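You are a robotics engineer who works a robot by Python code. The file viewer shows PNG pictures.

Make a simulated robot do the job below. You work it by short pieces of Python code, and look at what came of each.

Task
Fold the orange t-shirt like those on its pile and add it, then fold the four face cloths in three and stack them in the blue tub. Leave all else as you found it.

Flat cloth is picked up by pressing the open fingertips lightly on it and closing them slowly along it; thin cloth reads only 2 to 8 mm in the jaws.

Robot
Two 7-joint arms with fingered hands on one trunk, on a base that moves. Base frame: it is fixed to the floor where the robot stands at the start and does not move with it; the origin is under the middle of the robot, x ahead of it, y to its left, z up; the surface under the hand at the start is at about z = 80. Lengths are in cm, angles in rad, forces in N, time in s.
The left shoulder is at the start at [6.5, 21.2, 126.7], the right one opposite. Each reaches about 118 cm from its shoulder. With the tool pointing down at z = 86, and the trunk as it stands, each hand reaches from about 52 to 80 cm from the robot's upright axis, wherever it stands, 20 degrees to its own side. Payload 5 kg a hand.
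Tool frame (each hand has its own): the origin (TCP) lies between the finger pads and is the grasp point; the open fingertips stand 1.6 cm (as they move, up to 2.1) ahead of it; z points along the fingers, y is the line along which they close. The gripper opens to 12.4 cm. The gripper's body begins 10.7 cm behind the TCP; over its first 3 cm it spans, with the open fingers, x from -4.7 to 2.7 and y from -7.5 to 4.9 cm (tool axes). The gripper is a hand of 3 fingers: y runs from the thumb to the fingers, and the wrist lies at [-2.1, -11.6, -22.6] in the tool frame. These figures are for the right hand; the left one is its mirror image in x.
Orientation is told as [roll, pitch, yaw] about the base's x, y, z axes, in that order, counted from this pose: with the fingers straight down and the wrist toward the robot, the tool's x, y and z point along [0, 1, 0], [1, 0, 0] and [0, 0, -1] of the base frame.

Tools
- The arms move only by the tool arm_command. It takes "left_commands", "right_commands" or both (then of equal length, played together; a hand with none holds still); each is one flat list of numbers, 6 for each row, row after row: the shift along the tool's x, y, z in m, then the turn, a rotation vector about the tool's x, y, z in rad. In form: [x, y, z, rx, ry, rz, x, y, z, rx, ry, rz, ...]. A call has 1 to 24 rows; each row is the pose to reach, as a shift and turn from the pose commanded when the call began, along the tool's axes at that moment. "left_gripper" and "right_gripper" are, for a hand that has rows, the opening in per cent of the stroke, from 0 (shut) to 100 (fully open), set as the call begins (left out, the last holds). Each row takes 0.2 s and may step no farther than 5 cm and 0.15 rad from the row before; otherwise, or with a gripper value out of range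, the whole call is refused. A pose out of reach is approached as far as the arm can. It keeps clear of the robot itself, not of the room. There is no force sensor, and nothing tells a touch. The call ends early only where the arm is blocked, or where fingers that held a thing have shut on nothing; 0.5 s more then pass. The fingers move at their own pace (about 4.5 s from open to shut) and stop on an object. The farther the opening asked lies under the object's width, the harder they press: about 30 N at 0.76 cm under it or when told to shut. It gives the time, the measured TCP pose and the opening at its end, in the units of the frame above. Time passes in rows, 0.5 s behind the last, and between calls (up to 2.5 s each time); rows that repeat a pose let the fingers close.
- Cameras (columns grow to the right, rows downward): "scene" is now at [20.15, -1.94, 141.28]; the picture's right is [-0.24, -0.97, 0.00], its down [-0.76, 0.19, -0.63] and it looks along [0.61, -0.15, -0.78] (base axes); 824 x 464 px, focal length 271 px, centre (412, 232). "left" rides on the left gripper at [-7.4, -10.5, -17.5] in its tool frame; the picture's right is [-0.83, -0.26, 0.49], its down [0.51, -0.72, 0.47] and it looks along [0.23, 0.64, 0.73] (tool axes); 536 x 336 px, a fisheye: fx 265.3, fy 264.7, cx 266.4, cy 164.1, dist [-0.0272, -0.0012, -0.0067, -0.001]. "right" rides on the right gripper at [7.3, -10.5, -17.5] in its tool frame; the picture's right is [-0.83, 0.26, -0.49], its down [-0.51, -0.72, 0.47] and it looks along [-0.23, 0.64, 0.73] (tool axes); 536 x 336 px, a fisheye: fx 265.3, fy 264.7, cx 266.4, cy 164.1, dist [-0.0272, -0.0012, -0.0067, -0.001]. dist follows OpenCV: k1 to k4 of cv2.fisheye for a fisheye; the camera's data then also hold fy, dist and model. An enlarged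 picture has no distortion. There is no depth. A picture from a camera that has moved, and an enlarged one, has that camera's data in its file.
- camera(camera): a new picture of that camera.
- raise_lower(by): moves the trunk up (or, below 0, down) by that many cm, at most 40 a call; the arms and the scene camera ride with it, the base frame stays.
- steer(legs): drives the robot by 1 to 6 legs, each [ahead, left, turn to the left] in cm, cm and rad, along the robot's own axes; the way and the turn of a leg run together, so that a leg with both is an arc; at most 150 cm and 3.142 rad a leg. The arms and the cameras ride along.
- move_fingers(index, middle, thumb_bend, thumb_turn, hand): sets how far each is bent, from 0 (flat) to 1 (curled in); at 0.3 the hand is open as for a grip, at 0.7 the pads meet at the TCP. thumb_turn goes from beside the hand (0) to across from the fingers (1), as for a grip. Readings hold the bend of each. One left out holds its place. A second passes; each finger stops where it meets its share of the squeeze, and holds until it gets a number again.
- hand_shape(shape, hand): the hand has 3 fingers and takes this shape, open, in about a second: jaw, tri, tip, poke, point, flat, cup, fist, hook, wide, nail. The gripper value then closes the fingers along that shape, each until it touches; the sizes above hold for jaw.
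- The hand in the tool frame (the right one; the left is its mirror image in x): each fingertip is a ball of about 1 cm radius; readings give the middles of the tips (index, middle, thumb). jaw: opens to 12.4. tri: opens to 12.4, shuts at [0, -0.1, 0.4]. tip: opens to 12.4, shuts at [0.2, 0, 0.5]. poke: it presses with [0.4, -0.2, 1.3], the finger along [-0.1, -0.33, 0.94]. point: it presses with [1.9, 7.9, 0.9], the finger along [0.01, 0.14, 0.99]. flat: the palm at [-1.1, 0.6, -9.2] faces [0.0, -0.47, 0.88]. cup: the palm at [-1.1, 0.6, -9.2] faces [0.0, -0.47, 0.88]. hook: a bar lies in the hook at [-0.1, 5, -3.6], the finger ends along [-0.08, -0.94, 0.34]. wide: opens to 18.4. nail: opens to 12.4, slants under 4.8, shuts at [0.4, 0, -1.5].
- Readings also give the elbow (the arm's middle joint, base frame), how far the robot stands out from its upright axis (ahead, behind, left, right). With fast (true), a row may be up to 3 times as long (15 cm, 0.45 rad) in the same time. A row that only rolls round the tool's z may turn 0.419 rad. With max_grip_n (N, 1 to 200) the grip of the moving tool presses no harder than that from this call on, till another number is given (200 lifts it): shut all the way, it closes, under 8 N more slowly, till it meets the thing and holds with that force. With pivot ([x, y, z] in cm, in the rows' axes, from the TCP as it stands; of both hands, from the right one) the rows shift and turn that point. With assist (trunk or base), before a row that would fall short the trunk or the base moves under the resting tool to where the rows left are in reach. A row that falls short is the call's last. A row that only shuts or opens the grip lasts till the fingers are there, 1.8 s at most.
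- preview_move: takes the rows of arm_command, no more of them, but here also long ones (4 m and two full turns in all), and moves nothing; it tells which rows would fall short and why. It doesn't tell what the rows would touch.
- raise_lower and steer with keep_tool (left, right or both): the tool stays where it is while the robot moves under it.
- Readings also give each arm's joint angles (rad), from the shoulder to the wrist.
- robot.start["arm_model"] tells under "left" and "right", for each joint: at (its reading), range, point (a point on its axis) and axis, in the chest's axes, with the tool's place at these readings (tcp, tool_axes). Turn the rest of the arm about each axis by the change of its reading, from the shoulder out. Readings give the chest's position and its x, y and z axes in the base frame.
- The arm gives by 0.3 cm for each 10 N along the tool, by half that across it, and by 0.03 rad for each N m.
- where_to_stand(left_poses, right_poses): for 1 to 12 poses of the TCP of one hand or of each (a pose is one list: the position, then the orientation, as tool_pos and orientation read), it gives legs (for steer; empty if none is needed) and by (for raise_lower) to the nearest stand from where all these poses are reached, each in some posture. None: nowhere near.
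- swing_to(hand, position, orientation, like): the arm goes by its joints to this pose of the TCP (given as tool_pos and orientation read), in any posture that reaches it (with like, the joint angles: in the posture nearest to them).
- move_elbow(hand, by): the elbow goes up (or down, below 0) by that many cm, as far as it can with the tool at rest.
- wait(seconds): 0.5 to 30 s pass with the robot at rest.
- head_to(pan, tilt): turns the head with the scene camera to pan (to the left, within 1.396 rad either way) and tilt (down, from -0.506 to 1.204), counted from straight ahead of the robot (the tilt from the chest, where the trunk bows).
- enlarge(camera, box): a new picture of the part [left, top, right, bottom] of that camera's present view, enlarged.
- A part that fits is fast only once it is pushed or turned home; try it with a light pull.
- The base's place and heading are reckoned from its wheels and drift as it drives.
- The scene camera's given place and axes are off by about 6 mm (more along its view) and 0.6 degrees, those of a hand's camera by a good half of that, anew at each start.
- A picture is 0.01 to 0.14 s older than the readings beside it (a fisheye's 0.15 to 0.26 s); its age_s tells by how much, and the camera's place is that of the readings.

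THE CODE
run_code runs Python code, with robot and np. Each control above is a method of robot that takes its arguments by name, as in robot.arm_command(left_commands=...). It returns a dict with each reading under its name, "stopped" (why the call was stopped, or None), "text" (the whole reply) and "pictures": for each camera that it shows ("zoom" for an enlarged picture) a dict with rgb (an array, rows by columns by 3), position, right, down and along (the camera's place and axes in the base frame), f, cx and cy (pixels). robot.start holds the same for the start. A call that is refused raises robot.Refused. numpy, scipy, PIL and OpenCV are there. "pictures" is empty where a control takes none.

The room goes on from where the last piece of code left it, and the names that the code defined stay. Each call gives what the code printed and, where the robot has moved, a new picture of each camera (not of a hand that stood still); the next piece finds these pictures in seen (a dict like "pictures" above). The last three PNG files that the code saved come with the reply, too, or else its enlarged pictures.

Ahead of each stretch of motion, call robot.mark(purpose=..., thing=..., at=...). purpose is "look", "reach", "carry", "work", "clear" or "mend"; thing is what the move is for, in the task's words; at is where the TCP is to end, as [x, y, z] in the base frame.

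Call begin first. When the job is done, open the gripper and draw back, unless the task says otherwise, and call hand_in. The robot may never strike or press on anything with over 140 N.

Request:
begin()

```text
The code runs in /workdir/runs/start0.
time_s: 0.0
left_tool_pos: [60.0, 33.71, 91.26]
left_orientation: [-0.007, 0.005, 0.005]
left_opening: 12.35
left_shape: jaw
left_bend: [0.3, 0.3, 0.3, 0.97]
left_fingertips: [[-0.88, 7.12, 0.47], [1.63, 7.1, 0.49], [0.03, -7.18, 0.22]]
left_joint angles: [0.569, 0.438, 0.138, 2.248, 0.457, -1.735, 0.18]
left_elbow: [15.89, 41.92, 84.49]
right_tool_pos: [72.01, -21.99, 100.39]
right_orientation: [0.0, -0.005, -0.002]
right_opening: 12.38
right_shape: jaw
right_bend: [0.3, 0.3, 0.3, 0.97]
right_fingertips: [[0.86, 7.08, 0.52], [-1.65, 7.11, 0.58], [-0.03, -7.16, 0.25]]
right_joint angles: [1.117, 0.675, -0.487, 2.049, 0.609, -1.696, 0.667]
right_elbow: [33.2, -49.79, 98.99]
trunk travel left (down, up): [-45.9, 10.4]
robot x, y, heading: [0.2, 0.09, 0.002]
stands out: [82.0, 26.0, 50.0, 59.0]
chest position: [4.69, 0.01, 127.53]
chest axes: [[0.9083, 0.0, -0.4183], [0.0, 1.0, 0.0], [0.4183, 0.0, 0.9083]]
head pan, tilt: [-0.246, 0.894]
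at 0 s; pictures: scene, right, left
```

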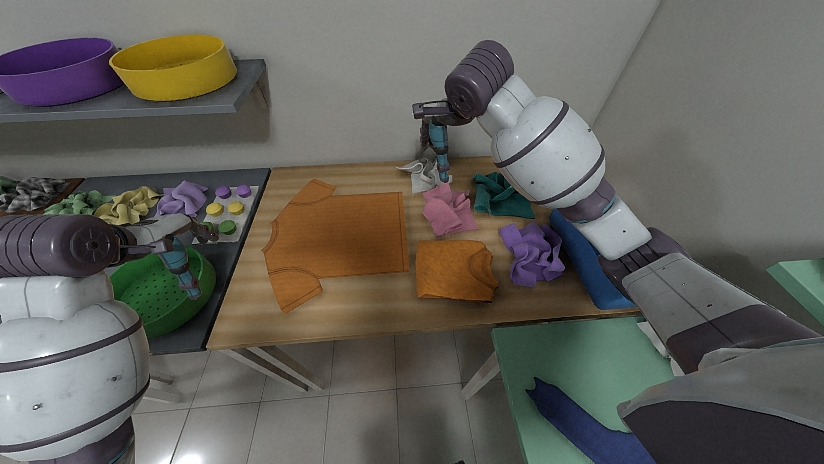

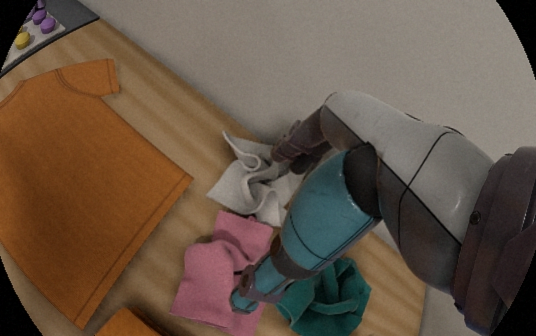

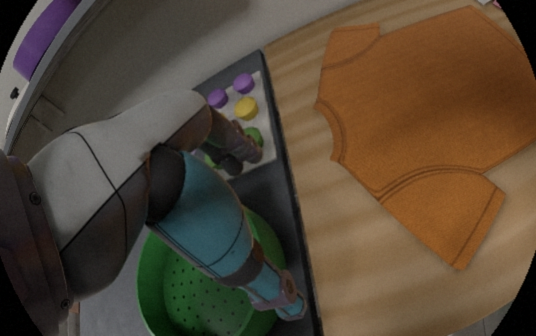

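```python
import json
print(robot.start.keys())
for k,v in robot.start['pictures']['scene'].items():
    if k!='rgb': print(k,v)
print(robot.start['arm_model'])
a=robot.enlarge(camera='scene',box=[240,160,440,330])
b=robot.enlarge(camera='scene',box=[400,220,520,320])
c=robot.enlarge(camera='scene',box=[380,140,660,330])
print(a['text'])
```

```text
dict_keys(['stopped', 'text', 'time_s', 'left_tool_pos', 'left_orientation', 'left_opening', 'left_shape', 'left_bend', 'left_fingertips', 'left_joint angles', 'left_elbow', 'right_tool_pos', 'right_orientation', 'right_opening', 'right_shape', 'right_bend', 'right_fingertips', 'right_joint angles', 'right_elbow', 'trunk travel left (down, up)', 'robot x, y, heading', 'stands out', 'chest position', 'chest axes', 'head pan, tilt', 'pictures', 'arm_model'])
position [ 20.15  -1.94 141.28]
right [-0.2443 -0.9697  0.    ]
down [-0.7559  0.1905 -0.6264]
along [ 0.6074 -0.1531 -0.7795]
f 271.3
cx 412.0
cy 232.0
age_s 0.041
{'left': {'at': [0.56828, 0.43773, 0.13753, 2.24798, 0.4571, -1.73556, 0.18029], 'range': [[-1.15192, 2.96706], [-0.40143, 2.56563], [-2.56563, 2.56563], [0.03491, 2.51327], [-2.86234, 2.86234], [-2.00713, 2.00713], [-3.00197, 3.00197]], 'point': [[2.0, 12.79, 0.0], [2.0, 21.17, 0.0], [9.0, 27.26, -10.96], [28.21, 41.89, -34.43], [35.91, 40.98, -22.08], [45.54, 35.91, 5.9], [50.37, 35.9, 3.27]], 'axis': [[0.0, -1.0, 0.0], [0.8428, 0.0, 0.5382], [-0.4875, -0.4238, 0.7634], [0.3416, -0.8972, -0.28], [-0.3207, 0.1687, -0.932], [-0.0834, -0.9852, -0.1497], [-0.8781, 0.0016, 0.4785]], 'slides': [False, False, False, False, False, False, False], 'tcp': [65.41, 33.7, -9.83], 'tool_axes': [[-0.0024, 1.0, -0.0079], [0.9106, 0.0055, 0.4133], [0.4133, -0.0062, -0.9106]]}, 'right': {'at': [1.11649, 0.67597, -0.48782, 2.04867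, 0.60982, -1.69681, 0.66706], 'range': [[-1.15192, 2.96706], [-0.40143, 2.56563], [-2.56563, 2.56563], [0.03491, 2.51327], [-2.86234, 2.86234], [-2.00713, 2.00713], [-3.00197, 3.00197]], 'point': [[2.0, -12.8, 0.0], [2.0, -21.17, 0.0], [12.06, -30.15, -4.91], [37.87, -49.79, -13.99], [44.8, -42.53, -3.41], [52.48, -24.14, 19.05], [57.34, -24.14, 16.46]], 'axis': [[0.0, -1.0, 0.0], [-0.4389, 0.0, -0.8985], [0.7009, -0.6257, -0.3424], [-0.2909, -0.6891, 0.6637], [0.2558, 0.6124, 0.748], [0.2896, -0.7868, 0.5451], [0.8828, -0.0005, -0.4697]], 'slides': [False, False, False, False, False, False, False], 'tcp': [72.5, -22.01, 3.5], 'tool_axes': [[0.0013, 1.0, 0.0015], [0.9064, -0.0018, 0.4224], [0.4224, 0.0008, -0.9064]]}}
2.73 times; it has an f, cx and cy of its own
at 0 s; pictures: 002_zoom.png, 003_zoom.png, 004_zoom.png
```

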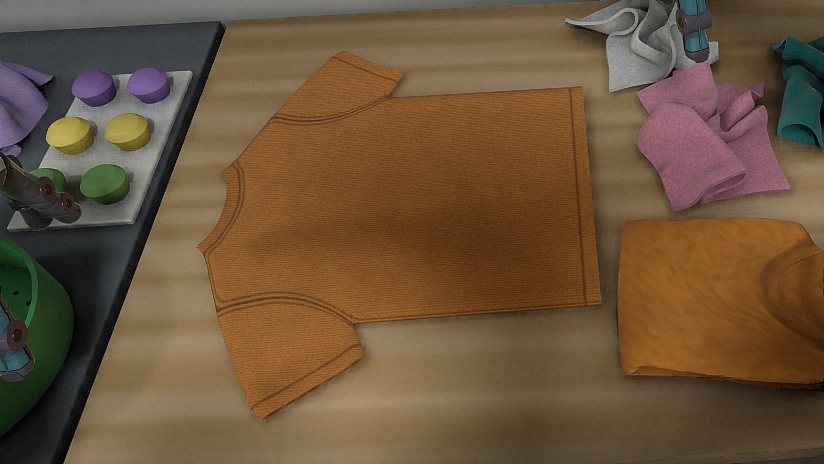

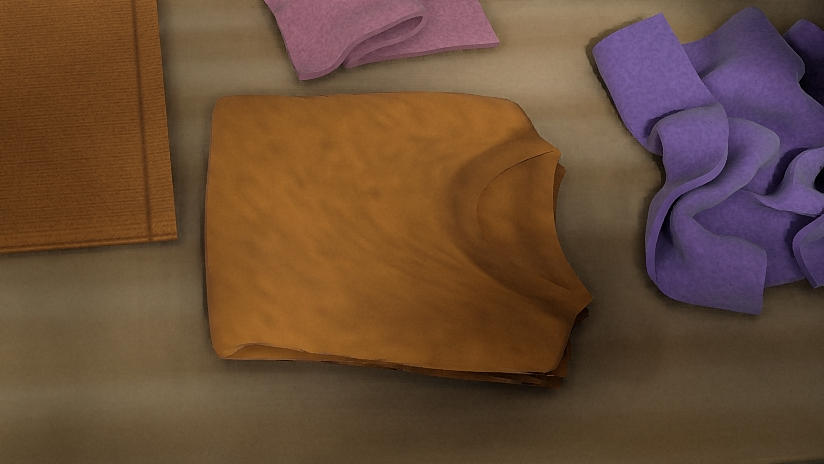

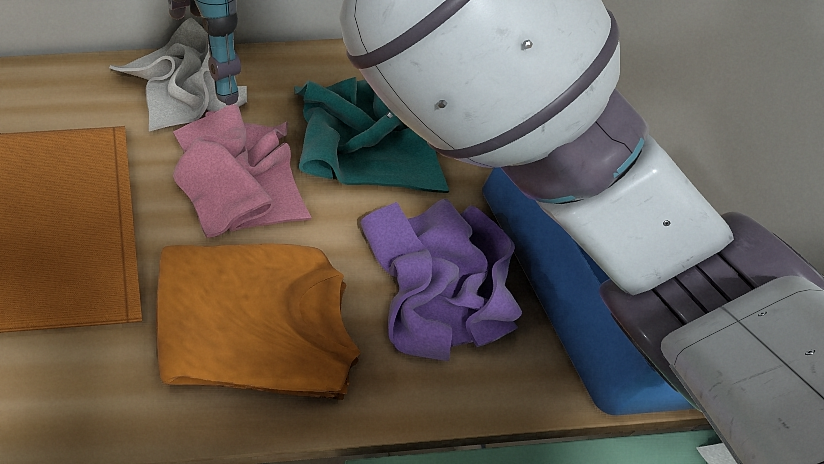

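```python
import cv2, numpy as np
from PIL import Image
from scipy.spatial.transform import Rotation as Rot
np.set_printoptions(precision=2,suppress=True,linewidth=160)
def camR(p): return np.array([p['right'],p['down'],p['along']],float)
def proj(p,X):
    X=np.asarray(X,float); sh=X.shape[:-1]
    Q=(X.reshape(-1,3)-np.array(p['position']))@camR(p).T
    if p.get('dist') is not None and 'fish' in str(p.get('model','')):
        r=np.hypot(Q[:,0],Q[:,1]); th=np.arctan2(r,Q[:,2]); k=p['dist']
        td=th*(1+k[0]*th**2+k[1]*th**4+k[2]*th**6+k[3]*th**8)
        u=p['cx']+p['f']*td*Q[:,0]/np.maximum(r,1e-9); v=p['cy']+p.get('fy',p['f'])*td*Q[:,1]/np.maximum(r,1e-9)
        u[th>1.3]=-1e4
    else:
        u=p['cx']+p['f']*Q[:,0]/Q[:,2]; v=p['cy']+p['f']*Q[:,1]/Q[:,2]
        u[Q[:,2]<=0]=-1e4
    return np.stack([u,v],-1).reshape(sh+(2,))
def ray(p,uv):
    u,v=uv
    if p.get('dist') is not None and 'fish' in str(p.get('model','')):
        a=(u-p['cx'])/p['f']; b=(v-p['cy'])/p.get('fy',p['f']); td=np.hypot(a,b); k=p['dist']; th=td
        for i in range(20): th=td/(1+k[0]*th**2+k[1]*th**4+k[2]*th**6+k[3]*th**8)
        d=np.array([np.sin(th)*a/max(td,1e-9),np.sin(th)*b/max(td,1e-9),np.cos(th)])
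    else:
        d=np.array([(u-p['cx'])/p['f'],(v-p['cy'])/p['f'],1.])
    d=camR(p).T@d
    return np.array(p['position'],float),d/np.linalg.norm(d)
def onz(p,uv,z):
    o,d=ray(p,uv); return o+d*(z-o[2])/d[2]
def tri(obs):
    A=np.zeros((3,3));b=np.zeros(3);rs=[ray(p,uv) for p,uv in obs]
    for o,d in rs:
        M=np.eye(3)-np.outer(d,d);A+=M;b+=M@o
    X=np.linalg.solve(A,b)
    return X,[round(float(np.linalg.norm(np.cross(X-o,d))),2) for o,d in rs]
def ortho(p,xr,yr,z,s=10,grid=5,name=None,raw=False):
    xs=np.arange(xr[1],xr[0],-1/s); ys=np.arange(yr[1],yr[0],-1/s)
    Y,X=np.meshgrid(ys,xs)
    uv=proj(p,np.stack([X,Y,np.full_like(X,z)],-1)).astype(np.float32)
    im=cv2.remap(np.ascontiguousarray(p['rgb']),uv[...,0]-0.5,uv[...,1]-0.5,cv2.INTER_CUBIC)
    if raw: return im
    im0=im.copy()
    if grid:
        for x in range(int(np.ceil(xr[0]/grid))*grid,int(xr[1])+1,grid):
            r=int(round((xr[1]-x)*s)); cv2.line(im,(0,r),(im.shape[1],r),(255,255,255),1)
        for y in range(int(np.ceil(yr[0]/grid))*grid,int(yr[1])+1,grid):
            c=int(round((yr[1]-y)*s)); cv2.line(im,(c,0),(c,im.shape[0]),(255,255,255),1)
        im=cv2.addWeighted(im,0.25,im0,0.75,0)
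        for x in range(int(np.ceil(xr[0]/grid))*grid,int(xr[1])+1,grid):
            r=int(round((xr[1]-x)*s)); cv2.putText(im,str(x),(0,r+4),0,0.4,(255,255,0),1)
        for y in range(int(np.ceil(yr[0]/grid))*grid,int(yr[1])+1,grid):
            c=int(round((yr[1]-y)*s)); cv2.putText(im,str(y),(c-10,12),0,0.4,(0,255,255),1)
    if name: Image.fromarray(im).save(name)
    return im
P0=robot.start['pictures']
print({k:v for k,v in P0['left'].items() if k!='rgb'})
zA=a['pictures']['zoom'];zB=b['pictures']['zoom'];zC=c['pictures']['zoom']
print({k:v for k,v in zA.items() if k!='rgb'})
ortho(P0['scene'],(20,110),(-85,45),80,s=9,name='o1.png')
for n in ['left','right']:
    Image.fromarray(P0[n]['rgb']).resize((536*2,336*2),Image.BICUBIC).save(n+'2.png')
```

```text
{'position': array([ 49.61,  26.36, 108.79]), 'right': array([-0.26, -0.83, -0.49]), 'down': array([-0.73,  0.5 , -0.47]), 'along': array([ 0.63,  0.23, -0.74]), 'f': 265.3, 'cx': 266.4, 'cy': 164.1, 'fy': 264.7, 'dist': array([-0.03, -0.  , -0.01, -0.  ]), 'model': 'fisheye', 'age_s': 0.233}
{'position': array([ 20.15,  -1.94, 141.28]), 'right': array([-0.24, -0.97,  0.  ]), 'down': array([-0.76,  0.19, -0.63]), 'along': array([ 0.61, -0.15, -0.78]), 'f': 740.4, 'cx': 608.5, 'cy': 196.5, 'age_s': 0.041}
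at 0 s; pictures: o1.png, left2.png, right2.png
```

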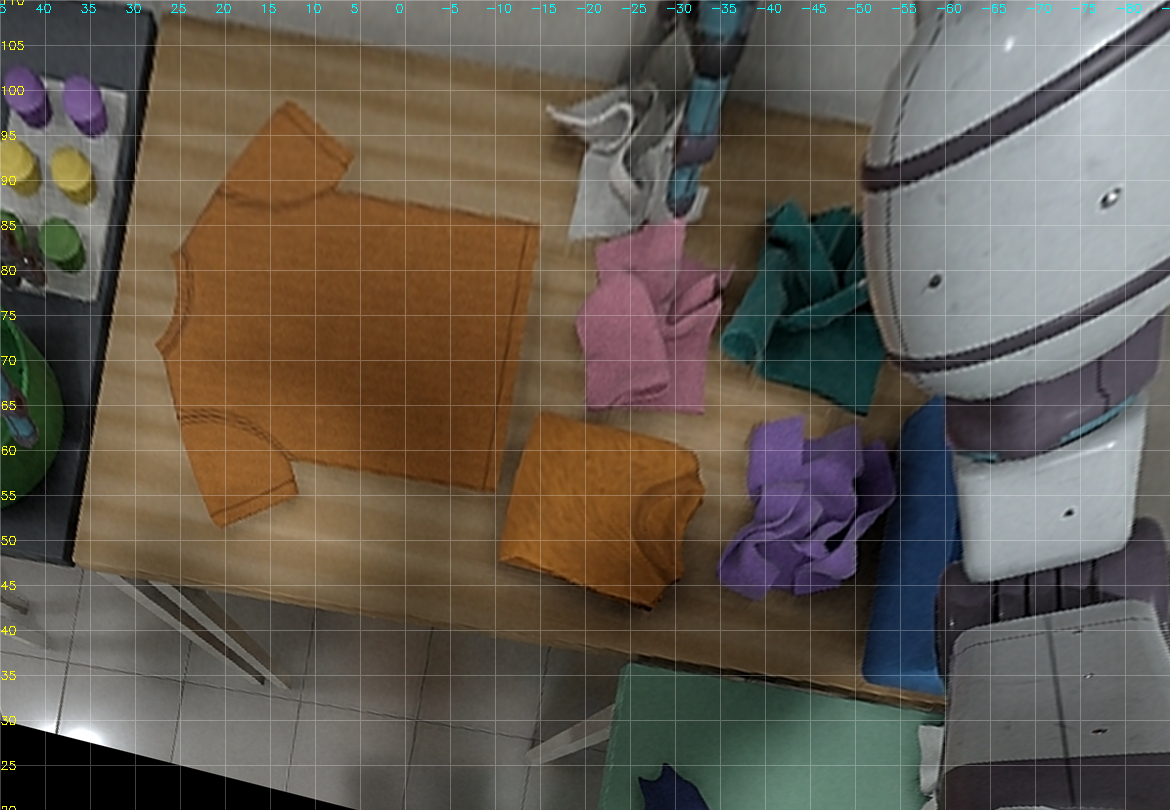

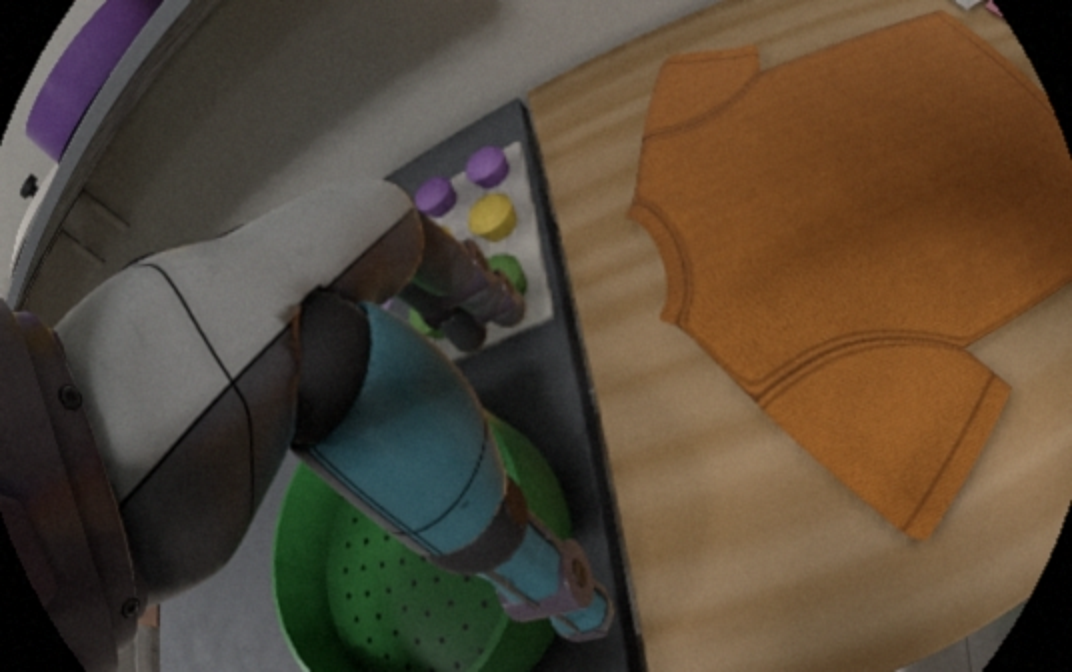

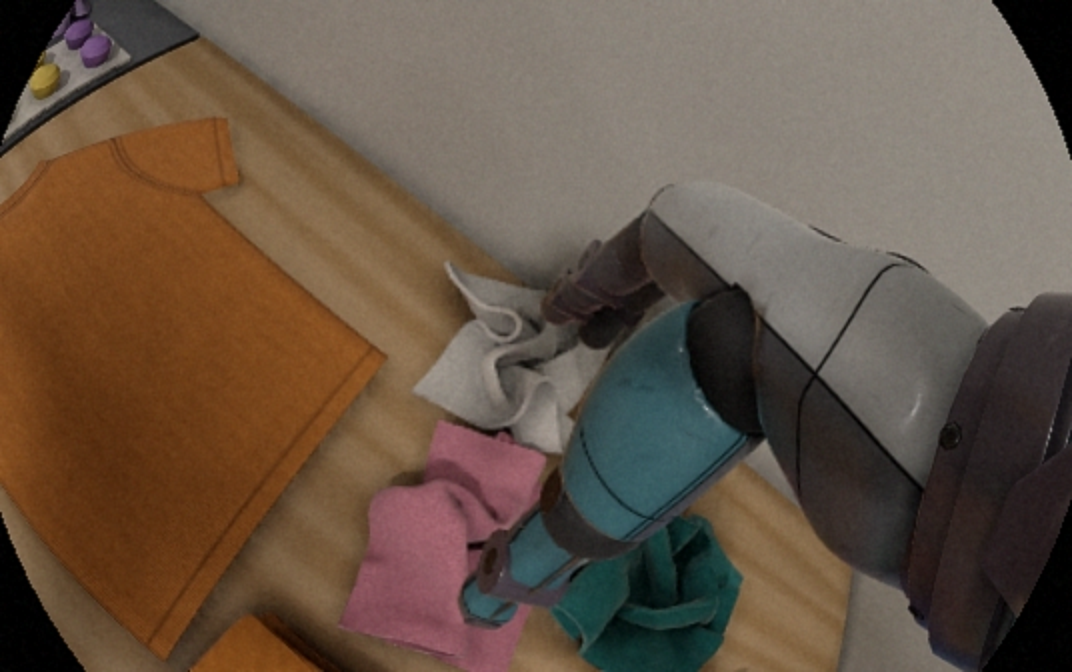

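```python
L0=P0['left'];R0=P0['right']
h=lambda u,v:(u/2,v/2)
pts={'hemF':[(zA,(582,86)),(L0,h(945,12)),(R0,h(386,357))],
'hemN':[(zA,(602,303)),(R0,h(166,659))],
'slF1':[(zA,(344,51)),(L0,h(668,57)),(R0,h(227,118))],
'slF2':[(zA,(403,73)),(L0,h(759,47)),(R0,h(239,183))],
'slN1':[(zA,(262,419)),(L0,h(925,542))],
'slN2':[(zA,(365,357)),(L0,h(1011,388))],
'colF':[(zA,(223,173)),(L0,h(629,213))],
'colN':[(zA,(197,247)),(L0,h(663,319))],
'pitF':[(zA,(390,98)),(L0,h(759,72)),(R0,h(202,196))],
'pitN':[(zA,(355,323)),(L0,h(965,346))],
'tabFL':[(zA,(228,21)),(L0,h(528,95)),(R0,h(201,36))],
'pileFL':[(zB,(218,97)),(R0,h(247,615))]}
for k,o in pts.items(): print(k,tri(o),[onz(p,uv,80) for p,uv in o])
z1=robot.enlarge(camera='scene',box=[410,270,480,312])
z2=robot.enlarge(camera='scene',box=[450,245,520,310])
z3=robot.enlarge(camera='right',box=[60,270,200,336])
```

```text
hemF (array([ 82.4 , -15.19,  81.47]), [1.07, 1.33, 0.53]) [array([ 85.27, -15.06,  80.  ]), array([ 82.11, -16.4 ,  80.  ]), array([ 83.74, -15.58,  80.  ])]
hemN (array([ 54.55, -10.49,  81.28]), [0.49, 0.49]) [array([ 55.44, -10.2 ,  80.  ]), array([ 54.16, -10.84,  80.  ])]
slF1 (array([97.22, 12.09, 80.39]), [0.76, 0.85, 0.11]) [array([98.87, 12.61, 80.  ]), array([96.33, 11.94, 80.  ]), array([97.75, 12.39, 80.  ])]
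slF2 (array([90.49,  4.94, 80.88]), [1.04, 1.0, 0.28]) [array([92.89,  5.71, 80.  ]), array([90.13,  4.45, 80.  ]), array([91.31,  5.15, 80.  ])]
slN1 (array([49.39, 20.02, 83.02]), [0.67, 0.67]) [array([51.47, 20.73, 80.  ]), array([48.81, 19.8 , 80.  ])]
slN2 (array([53.  , 11.6 , 82.69]), [0.69, 0.69]) [array([55.22, 11.93, 80.  ]), array([52.71, 10.59, 80.  ])]
colF (array([78.82, 24.99, 81.54]), [0.7, 0.7]) [array([81.35, 25.95, 80.  ]), array([79.4, 24.9, 80. ])]
colN (array([68.52, 26.56, 82.53]), [0.83, 0.83]) [array([71.7 , 27.78, 80.  ]), array([69.28, 26.82, 80.  ])]
pitF (array([87.63,  7.08, 80.13]), [0.78, 0.76, 0.17]) [array([88.81,  7.54, 80.  ]), array([86.63,  7.11, 80.  ]), array([87.79,  6.99, 80.  ])]
pitN (array([56.69, 12.36, 82.36]), [0.75, 0.75]) [array([58.99, 12.68, 80.  ]), array([56.58, 11.62, 80.  ])]
tabFL (array([107.77,  26.79,  79.69]), [0.83, 1.08, 0.25]) [array([108.73,  27.2 ,  80.  ]), array([104.97,  26.44,  80.  ]), array([107.72,  26.81,  80.  ])]
pileFL (array([ 60.58, -14.28,  85.05]), [0.48, 0.48]) [array([ 64.35, -14.88,  80.  ]), array([ 60.31, -14.75,  80.  ])]
at 0 s; pictures: 005_zoom.png, 006_zoom.png, 007_zoom.png
```

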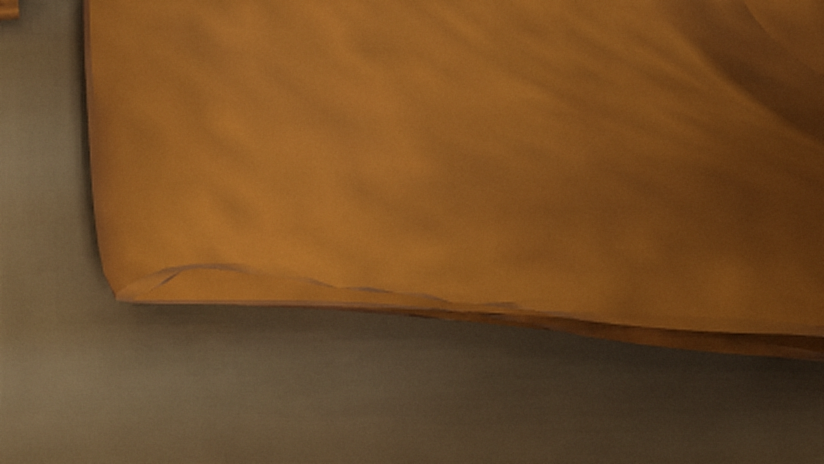

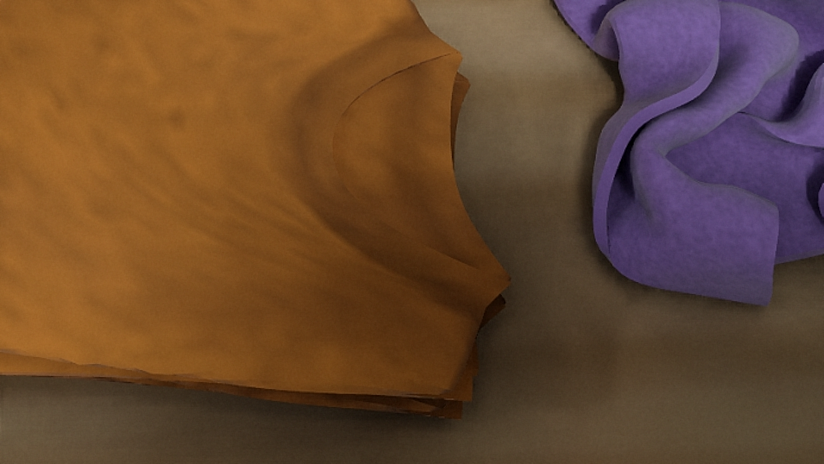

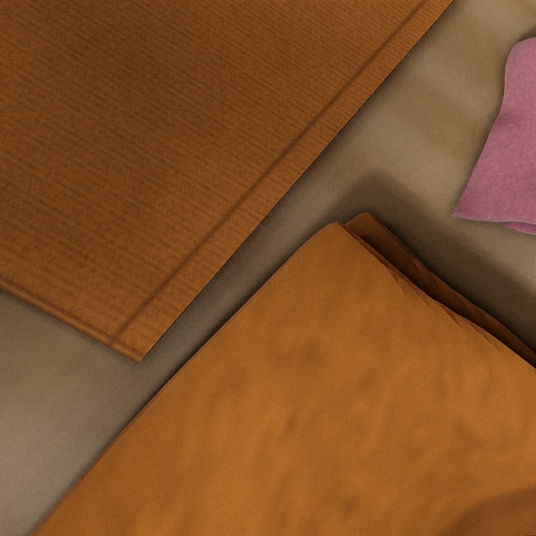

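```python
z1=robot.enlarge(camera='scene',box=[0,150,260,250])
z2=robot.enlarge(camera='scene',box=[390,145,550,245])
z3=robot.enlarge(camera='scene',box=[470,200,824,464])
```

```text
at 0 s; pictures: 008_zoom.png, 009_zoom.png, 010_zoom.png
```

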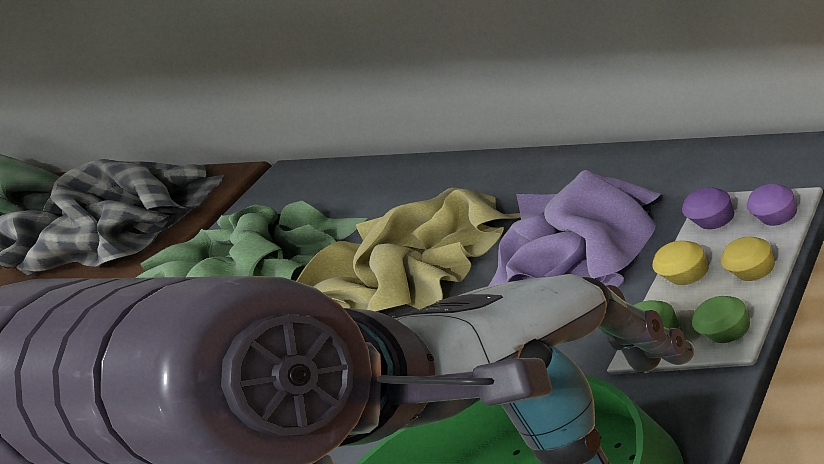

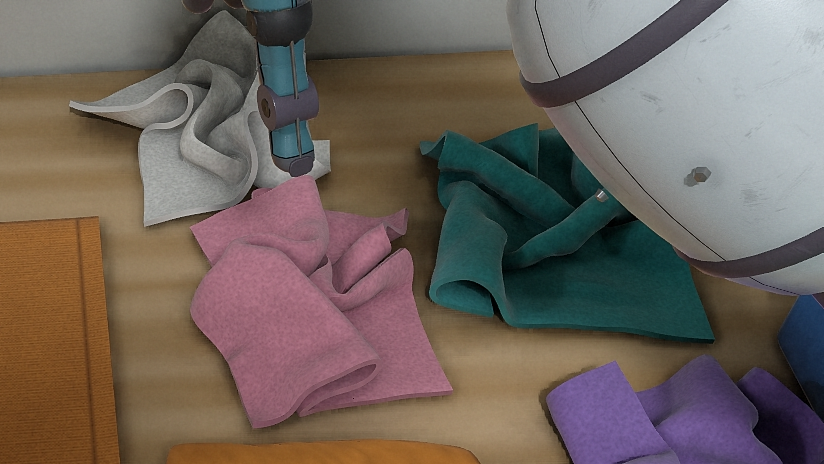

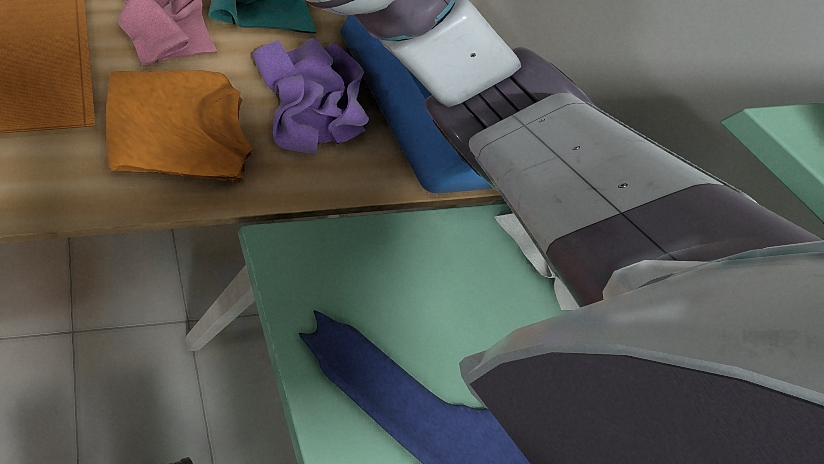

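```python
B0=np.array([[0,1,0],[1,0,0],[0,0,-1.]]).T
def Rori(o): return Rot.from_euler('xyz',o).as_matrix()@B0
def oriR(R): return Rot.from_matrix(R@B0.T).as_euler('xyz')
AM=robot.start['arm_model']
S=dict(robot.start)
def fk(hand,q,st=None):
    st=st or S
    m=AM[hand]; R=np.eye(3); t=np.zeros(3); P=[];A=[]
    for i in range(7):
        p=np.array(m['point'][i]); a=np.array(m['axis'][i]); a=a/np.linalg.norm(a)
        P.append(R@p+t); A.append(R@a)
        Ri=Rot.from_rotvec(a*(q[i]-m['at'][i])).as_matrix()
        t=R@(p-Ri@p)+t; R=R@Ri
    C=np.array(st['chest axes']).T; c=np.array(st['chest position'])
    return C@(R@np.array(m['tcp'])+t)+c, C@R@np.array(m['tool_axes']).T, np.array(P)@C.T+c, np.array(A)@C.T
for hnd in ['left','right']:
    p,R,P,A=fk(hnd,S[hnd+'_joint angles']); print(p,oriR(R));print(P)
def delta(p0,R0,p,R):
    return list(R0.T@(np.array(p)-p0)/100)+list(Rot.from_matrix(R0.T@R).as_rotvec())
def prev(hand,p,o):
    p0=np.array(S[hand+'_tool_pos']);R0=Rori(S[hand+'_orientation'])
    r=robot.preview_move(**{hand+'_commands':[float(x) for x in delta(p0,R0,p,Rori(o))]})
    return r['text']
for hand,p,o in [('left',[95,10,82],[0,0,0]),('left',[85,10,82],[0,0,0]),('left',[52,17,82],[0,0,0]),('right',[82,-13,82],[0,0,0]),('right',[56,-9,82],[0,0,0]),('right',[50,-65,85],[0,0,-0.8]),('right',[90,-20,82],[0,0,0])]:
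    print(hand,p,o,prev(hand,p,o))
print(robot.where_to_stand(left_poses=[[95,10,82,0,0,0],[52,17,82,0,0,0]],right_poses=[[82,-13,82,0,0,0],[56,-9,82,0,0,0]]))
```

```text
[60.03 33.74 91.3 ] [-0.01  0.    0.01]
[[  6.51  12.8  126.69]
 [  6.51  21.18 126.69]
 [  8.29  27.27 113.81]
 [ 15.94  41.91  84.47]
 [ 28.09  41.01  92.48]
 [ 48.53  35.94 113.88]
 [ 51.82  35.93 109.48]]
[ 72.05 -21.96 100.47] [ 0.   -0.01 -0.  ]
[[  6.51 -12.79 126.69]
 [  6.51 -21.16 126.69]
 [ 13.6  -30.13 118.02]
 [ 33.27 -49.74  98.98]
 [ 43.98 -42.49 105.71]
 [ 60.32 -24.11 122.94]
 [ 63.66 -24.11 118.56]]
left [95, 10, 82] [0, 0, 0] every row is in reach
left fingertips at the last pose, as now bent (base frame): [[102.1, 9.1, 81.6], [102.1, 11.6, 81.5], [87.8, 10.0, 81.8]]
left [85, 10, 82] [0, 0, 0] every row is in reach
left fingertips at the last pose, as now bent (base frame): [[92.1, 9.1, 81.6], [92.1, 11.6, 81.5], [77.8, 10.0, 81.8]]
left [52, 17, 82] [0, 0, 0] every row is in reach
left fingertips at the last pose, as now bent (base frame): [[59.1, 16.1, 81.6], [59.1, 18.6, 81.5], [44.8, 17.0, 81.8]]
right [82, -13, 82] [0, 0, 0] every row is in reach
right fingertips at the last pose, as now bent (base frame): [[89.1, -12.1, 81.6], [89.2, -14.6, 81.5], [74.8, -13.0, 81.8]]
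right [56, -9, 82] [0, 0, 0] every row is in reach
right fingertips at the last pose, as now bent (base frame): [[63.1, -8.1, 81.6], [63.2, -10.6, 81.5], [48.8, -9.0, 81.8]]
right [50, -65, 85] [0, 0, -0.8] every row is in reach
right fingertips at the last pose, as now bent (base frame): [[55.6, -69.5, 84.6], [53.9, -71.3, 84.5], [45.0, -59.8, 84.8]]
right [90, -20, 82] [0, 0, 0] every row is in reach
right fingertips at the last pose, as now bent (base frame): [[97.1, -19.1, 81.6], [97.2, -21.6, 81.5], [82.8, -20.0, 81.8]]
{'stopped': None, 'text': 'legs: [[7.5, 7.5, 0.0]]\nby: 0.0', 'legs': [[7.5, 7.5, 0.0]], 'by': 0.0, 'pictures': {}}
at 0 s; pictures: scene
```

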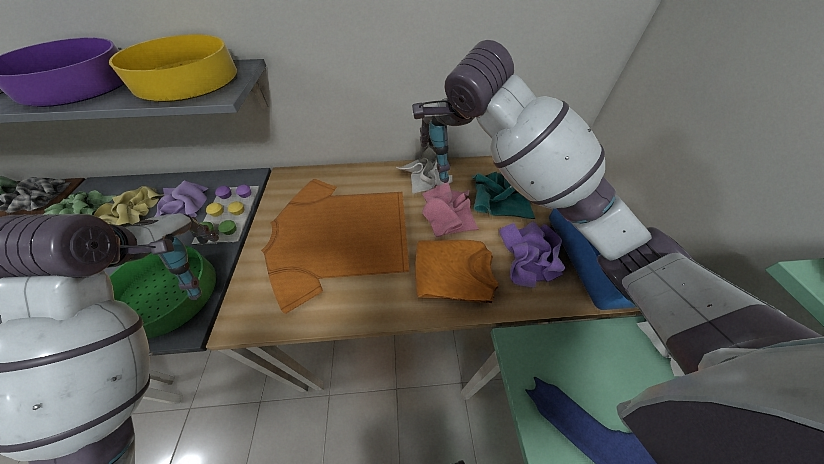

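```python
def tips(hand,st=None):
    st=st or S
    return np.array(st[hand+'_tool_pos'])+np.array(st[hand+'_fingertips'])@Rori(st[hand+'_orientation']).T
def zoom(cam,box): return robot.enlarge(camera=cam,box=[int(round(x)) for x in box])['pictures']['zoom']
def drawtips(p,T):
    im=np.ascontiguousarray(p['rgb']).copy()
    for t in T:
        uv=proj(p,t); r=p['f']/np.dot(t-p['position'],p['along'])
        if abs(uv).max()<5000: cv2.circle(im,(int(uv[0]),int(uv[1])),int(r),(255,255,0),1); print(uv,r)
    return im
zr=zoom('scene',[400,120,480,200]); zl=zoom('scene',[160,215,240,305])
A1=drawtips(zr,tips('right'));A2=drawtips(zl,tips('left'))
print(A1.shape,A2.shape)
Image.fromarray(np.hstack([A1,A2])).save('t.png')
i1=ortho(P0['left'],(40,110),(-35,45),80,s=8);i2=ortho(P0['right'],(40,110),(-35,45),80,s=8)
Image.fromarray(np.hstack([i1,i2])).save('o2.png')
```

```text
[343.17 155.47] 22.160911797584877
[396.05 148.43] 22.022470424081273
[465.12 351.21] 25.24544410081864
[494.49 149.48] 22.34494155416275
[433.88 161.68] 22.479608182841424
[393.41 441.47] 26.128310740913033
(464, 824, 3) (464, 824, 3)
at 0 s; pictures: t.png, o2.png
```

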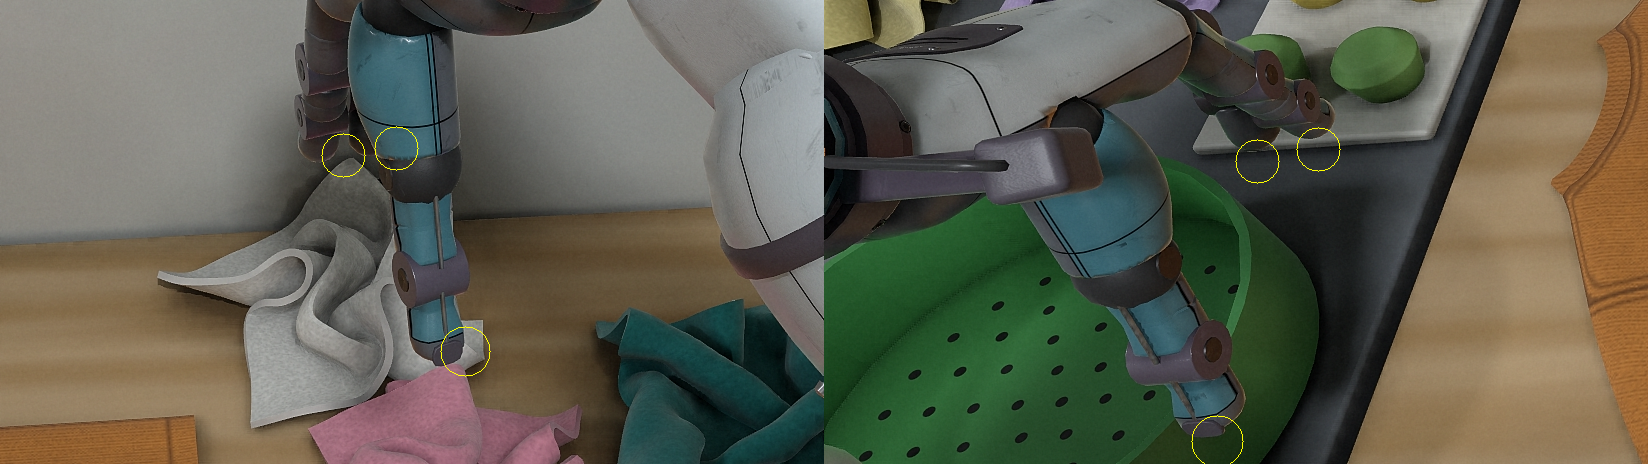

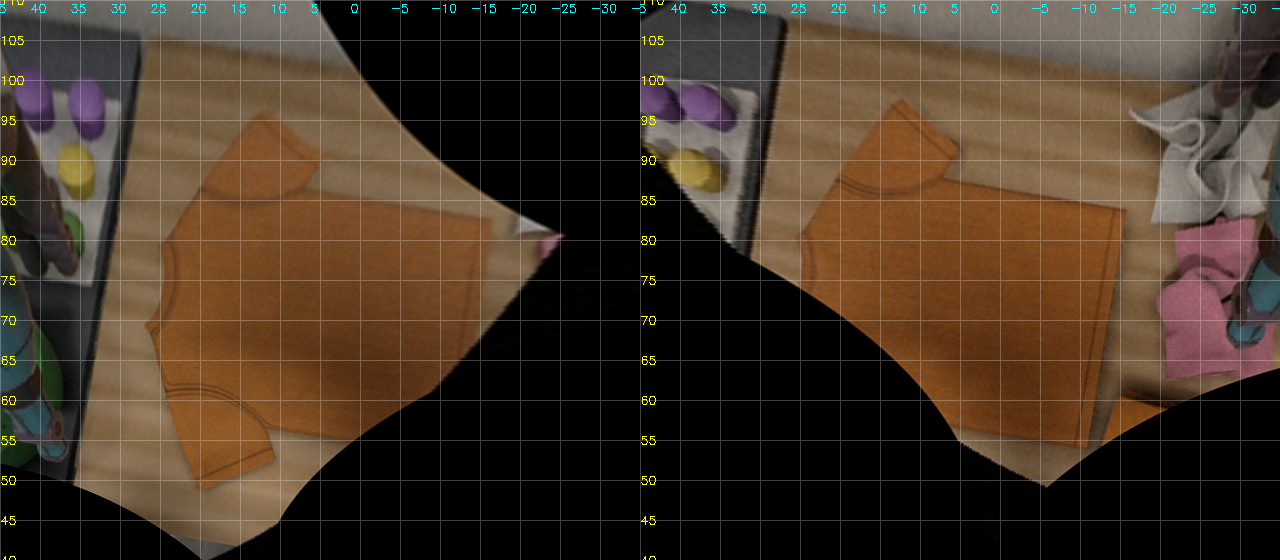

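```python
zr2=zoom('right',[190,100,370,330]); zl2=zoom('left',[170,100,350,330])
A1=drawtips(zr2,tips('right'));A2=drawtips(zl2,tips('left'))
print(A1.shape,A2.shape)
Image.fromarray(np.hstack([A1,A2])).resize((2*(A1.shape[1]+A2.shape[1])*3//4,A1.shape[0]*3//2)).save('t.png')
zr3=zoom('right',[10,10,210,336]); zl3=zoom('left',[250,0,530,290])
print(zr3['rgb'].shape,zl3['rgb'].shape,{k:v for k,v in zr3.items() if k!='rgb'})
Image.fromarray(np.hstack([zr3['rgb'],zl3['rgb']])).save('t2.png')
```

```text
[254.61 115.01] 19.559519038207554
[293.49 139.78] 19.08792972216753
[180.97 424.86] 30.08969704187903
[260.72 113.  ] 19.800641841913407
[221.29 138.65] 19.36142301332232
[335.89 427.98] 30.541359433179768
(536, 536, 3) (536, 536, 3)
(536, 536, 3) (536, 536, 3) {'position': array([ 61.44, -14.61, 117.87]), 'right': array([ 0.26, -0.83,  0.49]), 'down': array([-0.72, -0.5 , -0.47]), 'along': array([ 0.64, -0.23, -0.73]), 'f': 124.9, 'cx': 267.8, 'cy': 267.8, 'age_s': 0.175}
at 0 s; pictures: t.png, t2.png
```

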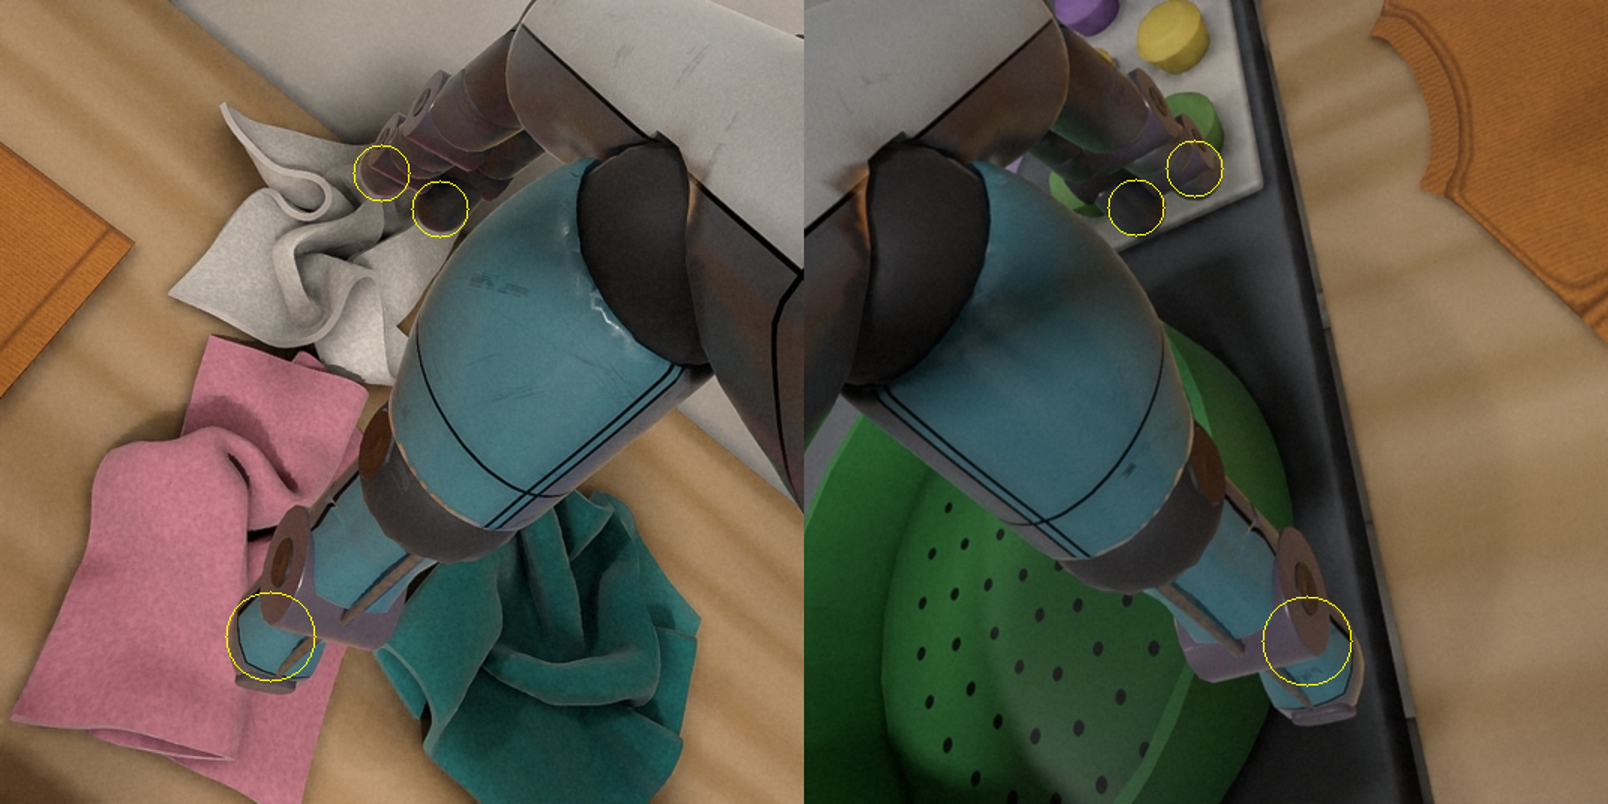

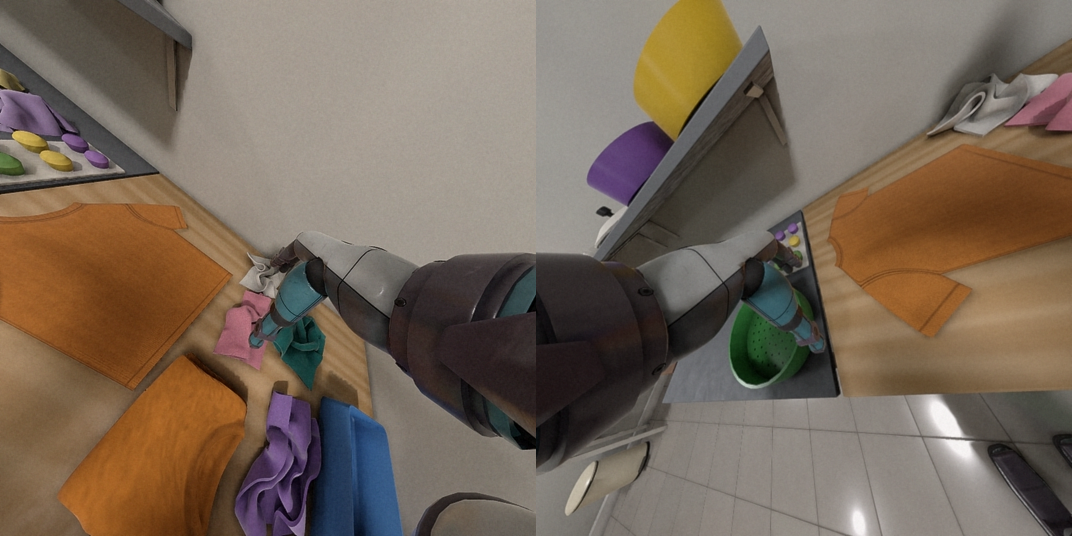

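```python
from scipy.optimize import least_squares
CORR={'scene':np.zeros(6),'left':np.zeros(6),'right':np.zeros(6)}
def corr(p,c):
    q=dict(p); R=camR(p)
    q['position']=np.array(p['position'])+R.T@c[:3]
    R2=Rot.from_rotvec(c[3:]).as_matrix()@R
    q['right'],q['down'],q['along']=R2
    return q
def nm(p):
    for n in P0:
        if np.allclose(p['position'],P0[n]['position'],atol=0.1): return n
pl={k:v for k,v in pts.items() if k not in('pileFL',)}
pl['hemF'].append((zr2,(133/1.5,243/1.5)))
pl['colN'].append((zl2,((1421-804)/1.5,186/1.5)))
pl['colF'].append((zl2,((1372-804)/1.5,37/1.5)))
free={'greyC':[(zr,(251,426)),(zr2,(169/1.5,294/1.5))],'greyT':[(zr,(158,273)),(zr2,(222/1.5,103/1.5))],'pinkC':[(zr,(310,429)),(zr2,(212/1.5,336/1.5))],
 'pileFL':pts['pileFL']}
Tr=tips('right');Tl=tips('left')
known=[(zr,(437,339),Tr[2]),(zr,(322,142),Tr[0]),(zl,(381,408),Tl[2]),(zl,(486,116),Tl[0]),(zl,(431,122),Tl[1]),
 (zr2,(383/1.5,172/1.5),Tr[0]),(zr2,(440/1.5,206/1.5),Tr[1]),(zr2,(279/1.5,640/1.5),Tr[2]),
 (zl2,((1190-804)/1.5,160/1.5),Tl[0]),(zl2,((1135-804)/1.5,203/1.5),Tl[1]),(zl2,((1311-804)/1.5,670/1.5),Tl[2])]
names=['scene','left','right']
def ang(p,uv,X):
    o,d=ray(p,uv); e=X-o; e=e/np.linalg.norm(e); return (e-d)
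def res(x):
    C={n:x[6*i:6*i+6] for i,n in enumerate(names)}; zt=x[18]; r=[]; j=19
    for k,o in pl.items():
        X=np.array([x[j],x[j+1],zt+(0 if k.startswith('tab') else 0.3)]); j+=2
        for p,uv in o: r+=list(ang(corr(p,C[nm(p)]),uv,X)/0.003)
    for k,o in free.items():
        X=x[j:j+3]; j+=3
        for p,uv in o: r+=list(ang(corr(p,C[nm(p)]),uv,X)/0.003)
    for p,uv,X in known: r+=list(ang(corr(p,C[nm(p)]),uv,X)/(0.007 if nm(p)=='scene' else 0.012))
    r+=list(C['scene']/[.6,.6,1.,.01,.01,.01])+list(C['left']/[.5,.5,.6,.008,.008,.008])+list(C['right']/[.5,.5,.6,.008,.008,.008])
    return np.array(r)
x0=[0]*18+[80]
for k,o in pl.items(): x0+=list(tri(o)[0][:2])
for k,o in free.items(): x0+=list(tri(o)[0])
sol=least_squares(res,np.array(x0,float)); x=sol.x
cov=np.linalg.inv(sol.jac.T@sol.jac)
print(sol.cost,x[18],np.sqrt(cov[18,18]))
for i,n in enumerate(names): CORR[n]=x[6*i:6*i+6].copy(); print(n,CORR[n][:3],np.degrees(CORR[n][3:]))
j=19;SH={}
for k in pl: SH[k]=x[j:j+2].copy(); print(k,x[j:j+2]); j+=2
for k in free: print(k,x[j:j+3]); j+=3
print('shelf',tri([(corr(P0['scene'],CORR['scene']),(238,104)),(corr(zl3,CORR['left']),(226,27))]),tri([(corr(P0['scene'],CORR['scene']),(265,59)),(corr(zr3,CORR['right']),(192,37))]))
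```

```text
23.092748678040174 79.57741062762928 0.4177923387229455
scene [ 0.8   0.58 -1.04] [ 0.36 -0.14  0.37]
left [0.13 0.17 0.92] [-0.51  0.56  0.53]
right [-0.06  0.   -0.02] [0.23 0.27 0.28]
hemF [ 83.38 -15.6 ]
hemN [ 53.85 -10.85]
slF1 [97.2  12.39]
slF2 [90.87  5.13]
slN1 [49.72 20.12]
slN2 [53.58 11.16]
colF [79.72 25.47]
colN [69.89 27.17]
pitF [87.46  7.31]
pitN [57.37 12.12]
tabFL [107.07  26.95]
greyC [ 81.53 -18.59  80.35]
greyT [ 94.2  -15.92  81.76]
pinkC [ 80.51 -21.69  80.39]
pileFL [ 60.15 -14.73  83.7 ]
shelf (array([ 83.  ,  19.56, 113.44]), [0.16, 0.16]) (array([106.83,  15.81, 113.64]), [0.1, 0.1])
at 0 s; pictures: none, as the robot has not moved
```

```python
ZT=79.6
def cz(cam,box): return corr(zoom(cam,box),CORR[cam])
def view(cam,xr,yr,z=None,s=16,name='v.png',grid=5,raw=False):
    z=ZT+0.3 if z is None else z
    p=corr(robot.camera(camera=cam)['pictures'][cam],CORR[cam])
    uv=proj(p,np.array([[x,y,z] for x in xr for y in yr]))
    H,W=p['rgb'].shape[:2]
    box=[max(0,uv[:,0].min()-3),max(0,uv[:,1].min()-3),min(W,uv[:,0].max()+3),min(H,uv[:,1].max()+3)]
    q=cz(cam,box)
    return ortho(q,xr,yr,z,s=s,name=name,grid=grid,raw=raw),q
view('scene',(44,102),(-20,32),name='v1.png')
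view('scene',(38,68),(-38,-5),z=83.5,s=25,name='v2.png')
ortho(corr(zr3,CORR['right']),(35,90),(-80,-5),83.5,s=12,name='v3.png');
```

```text
at 0 s; pictures: v1.png, v2.png, v3.png
```

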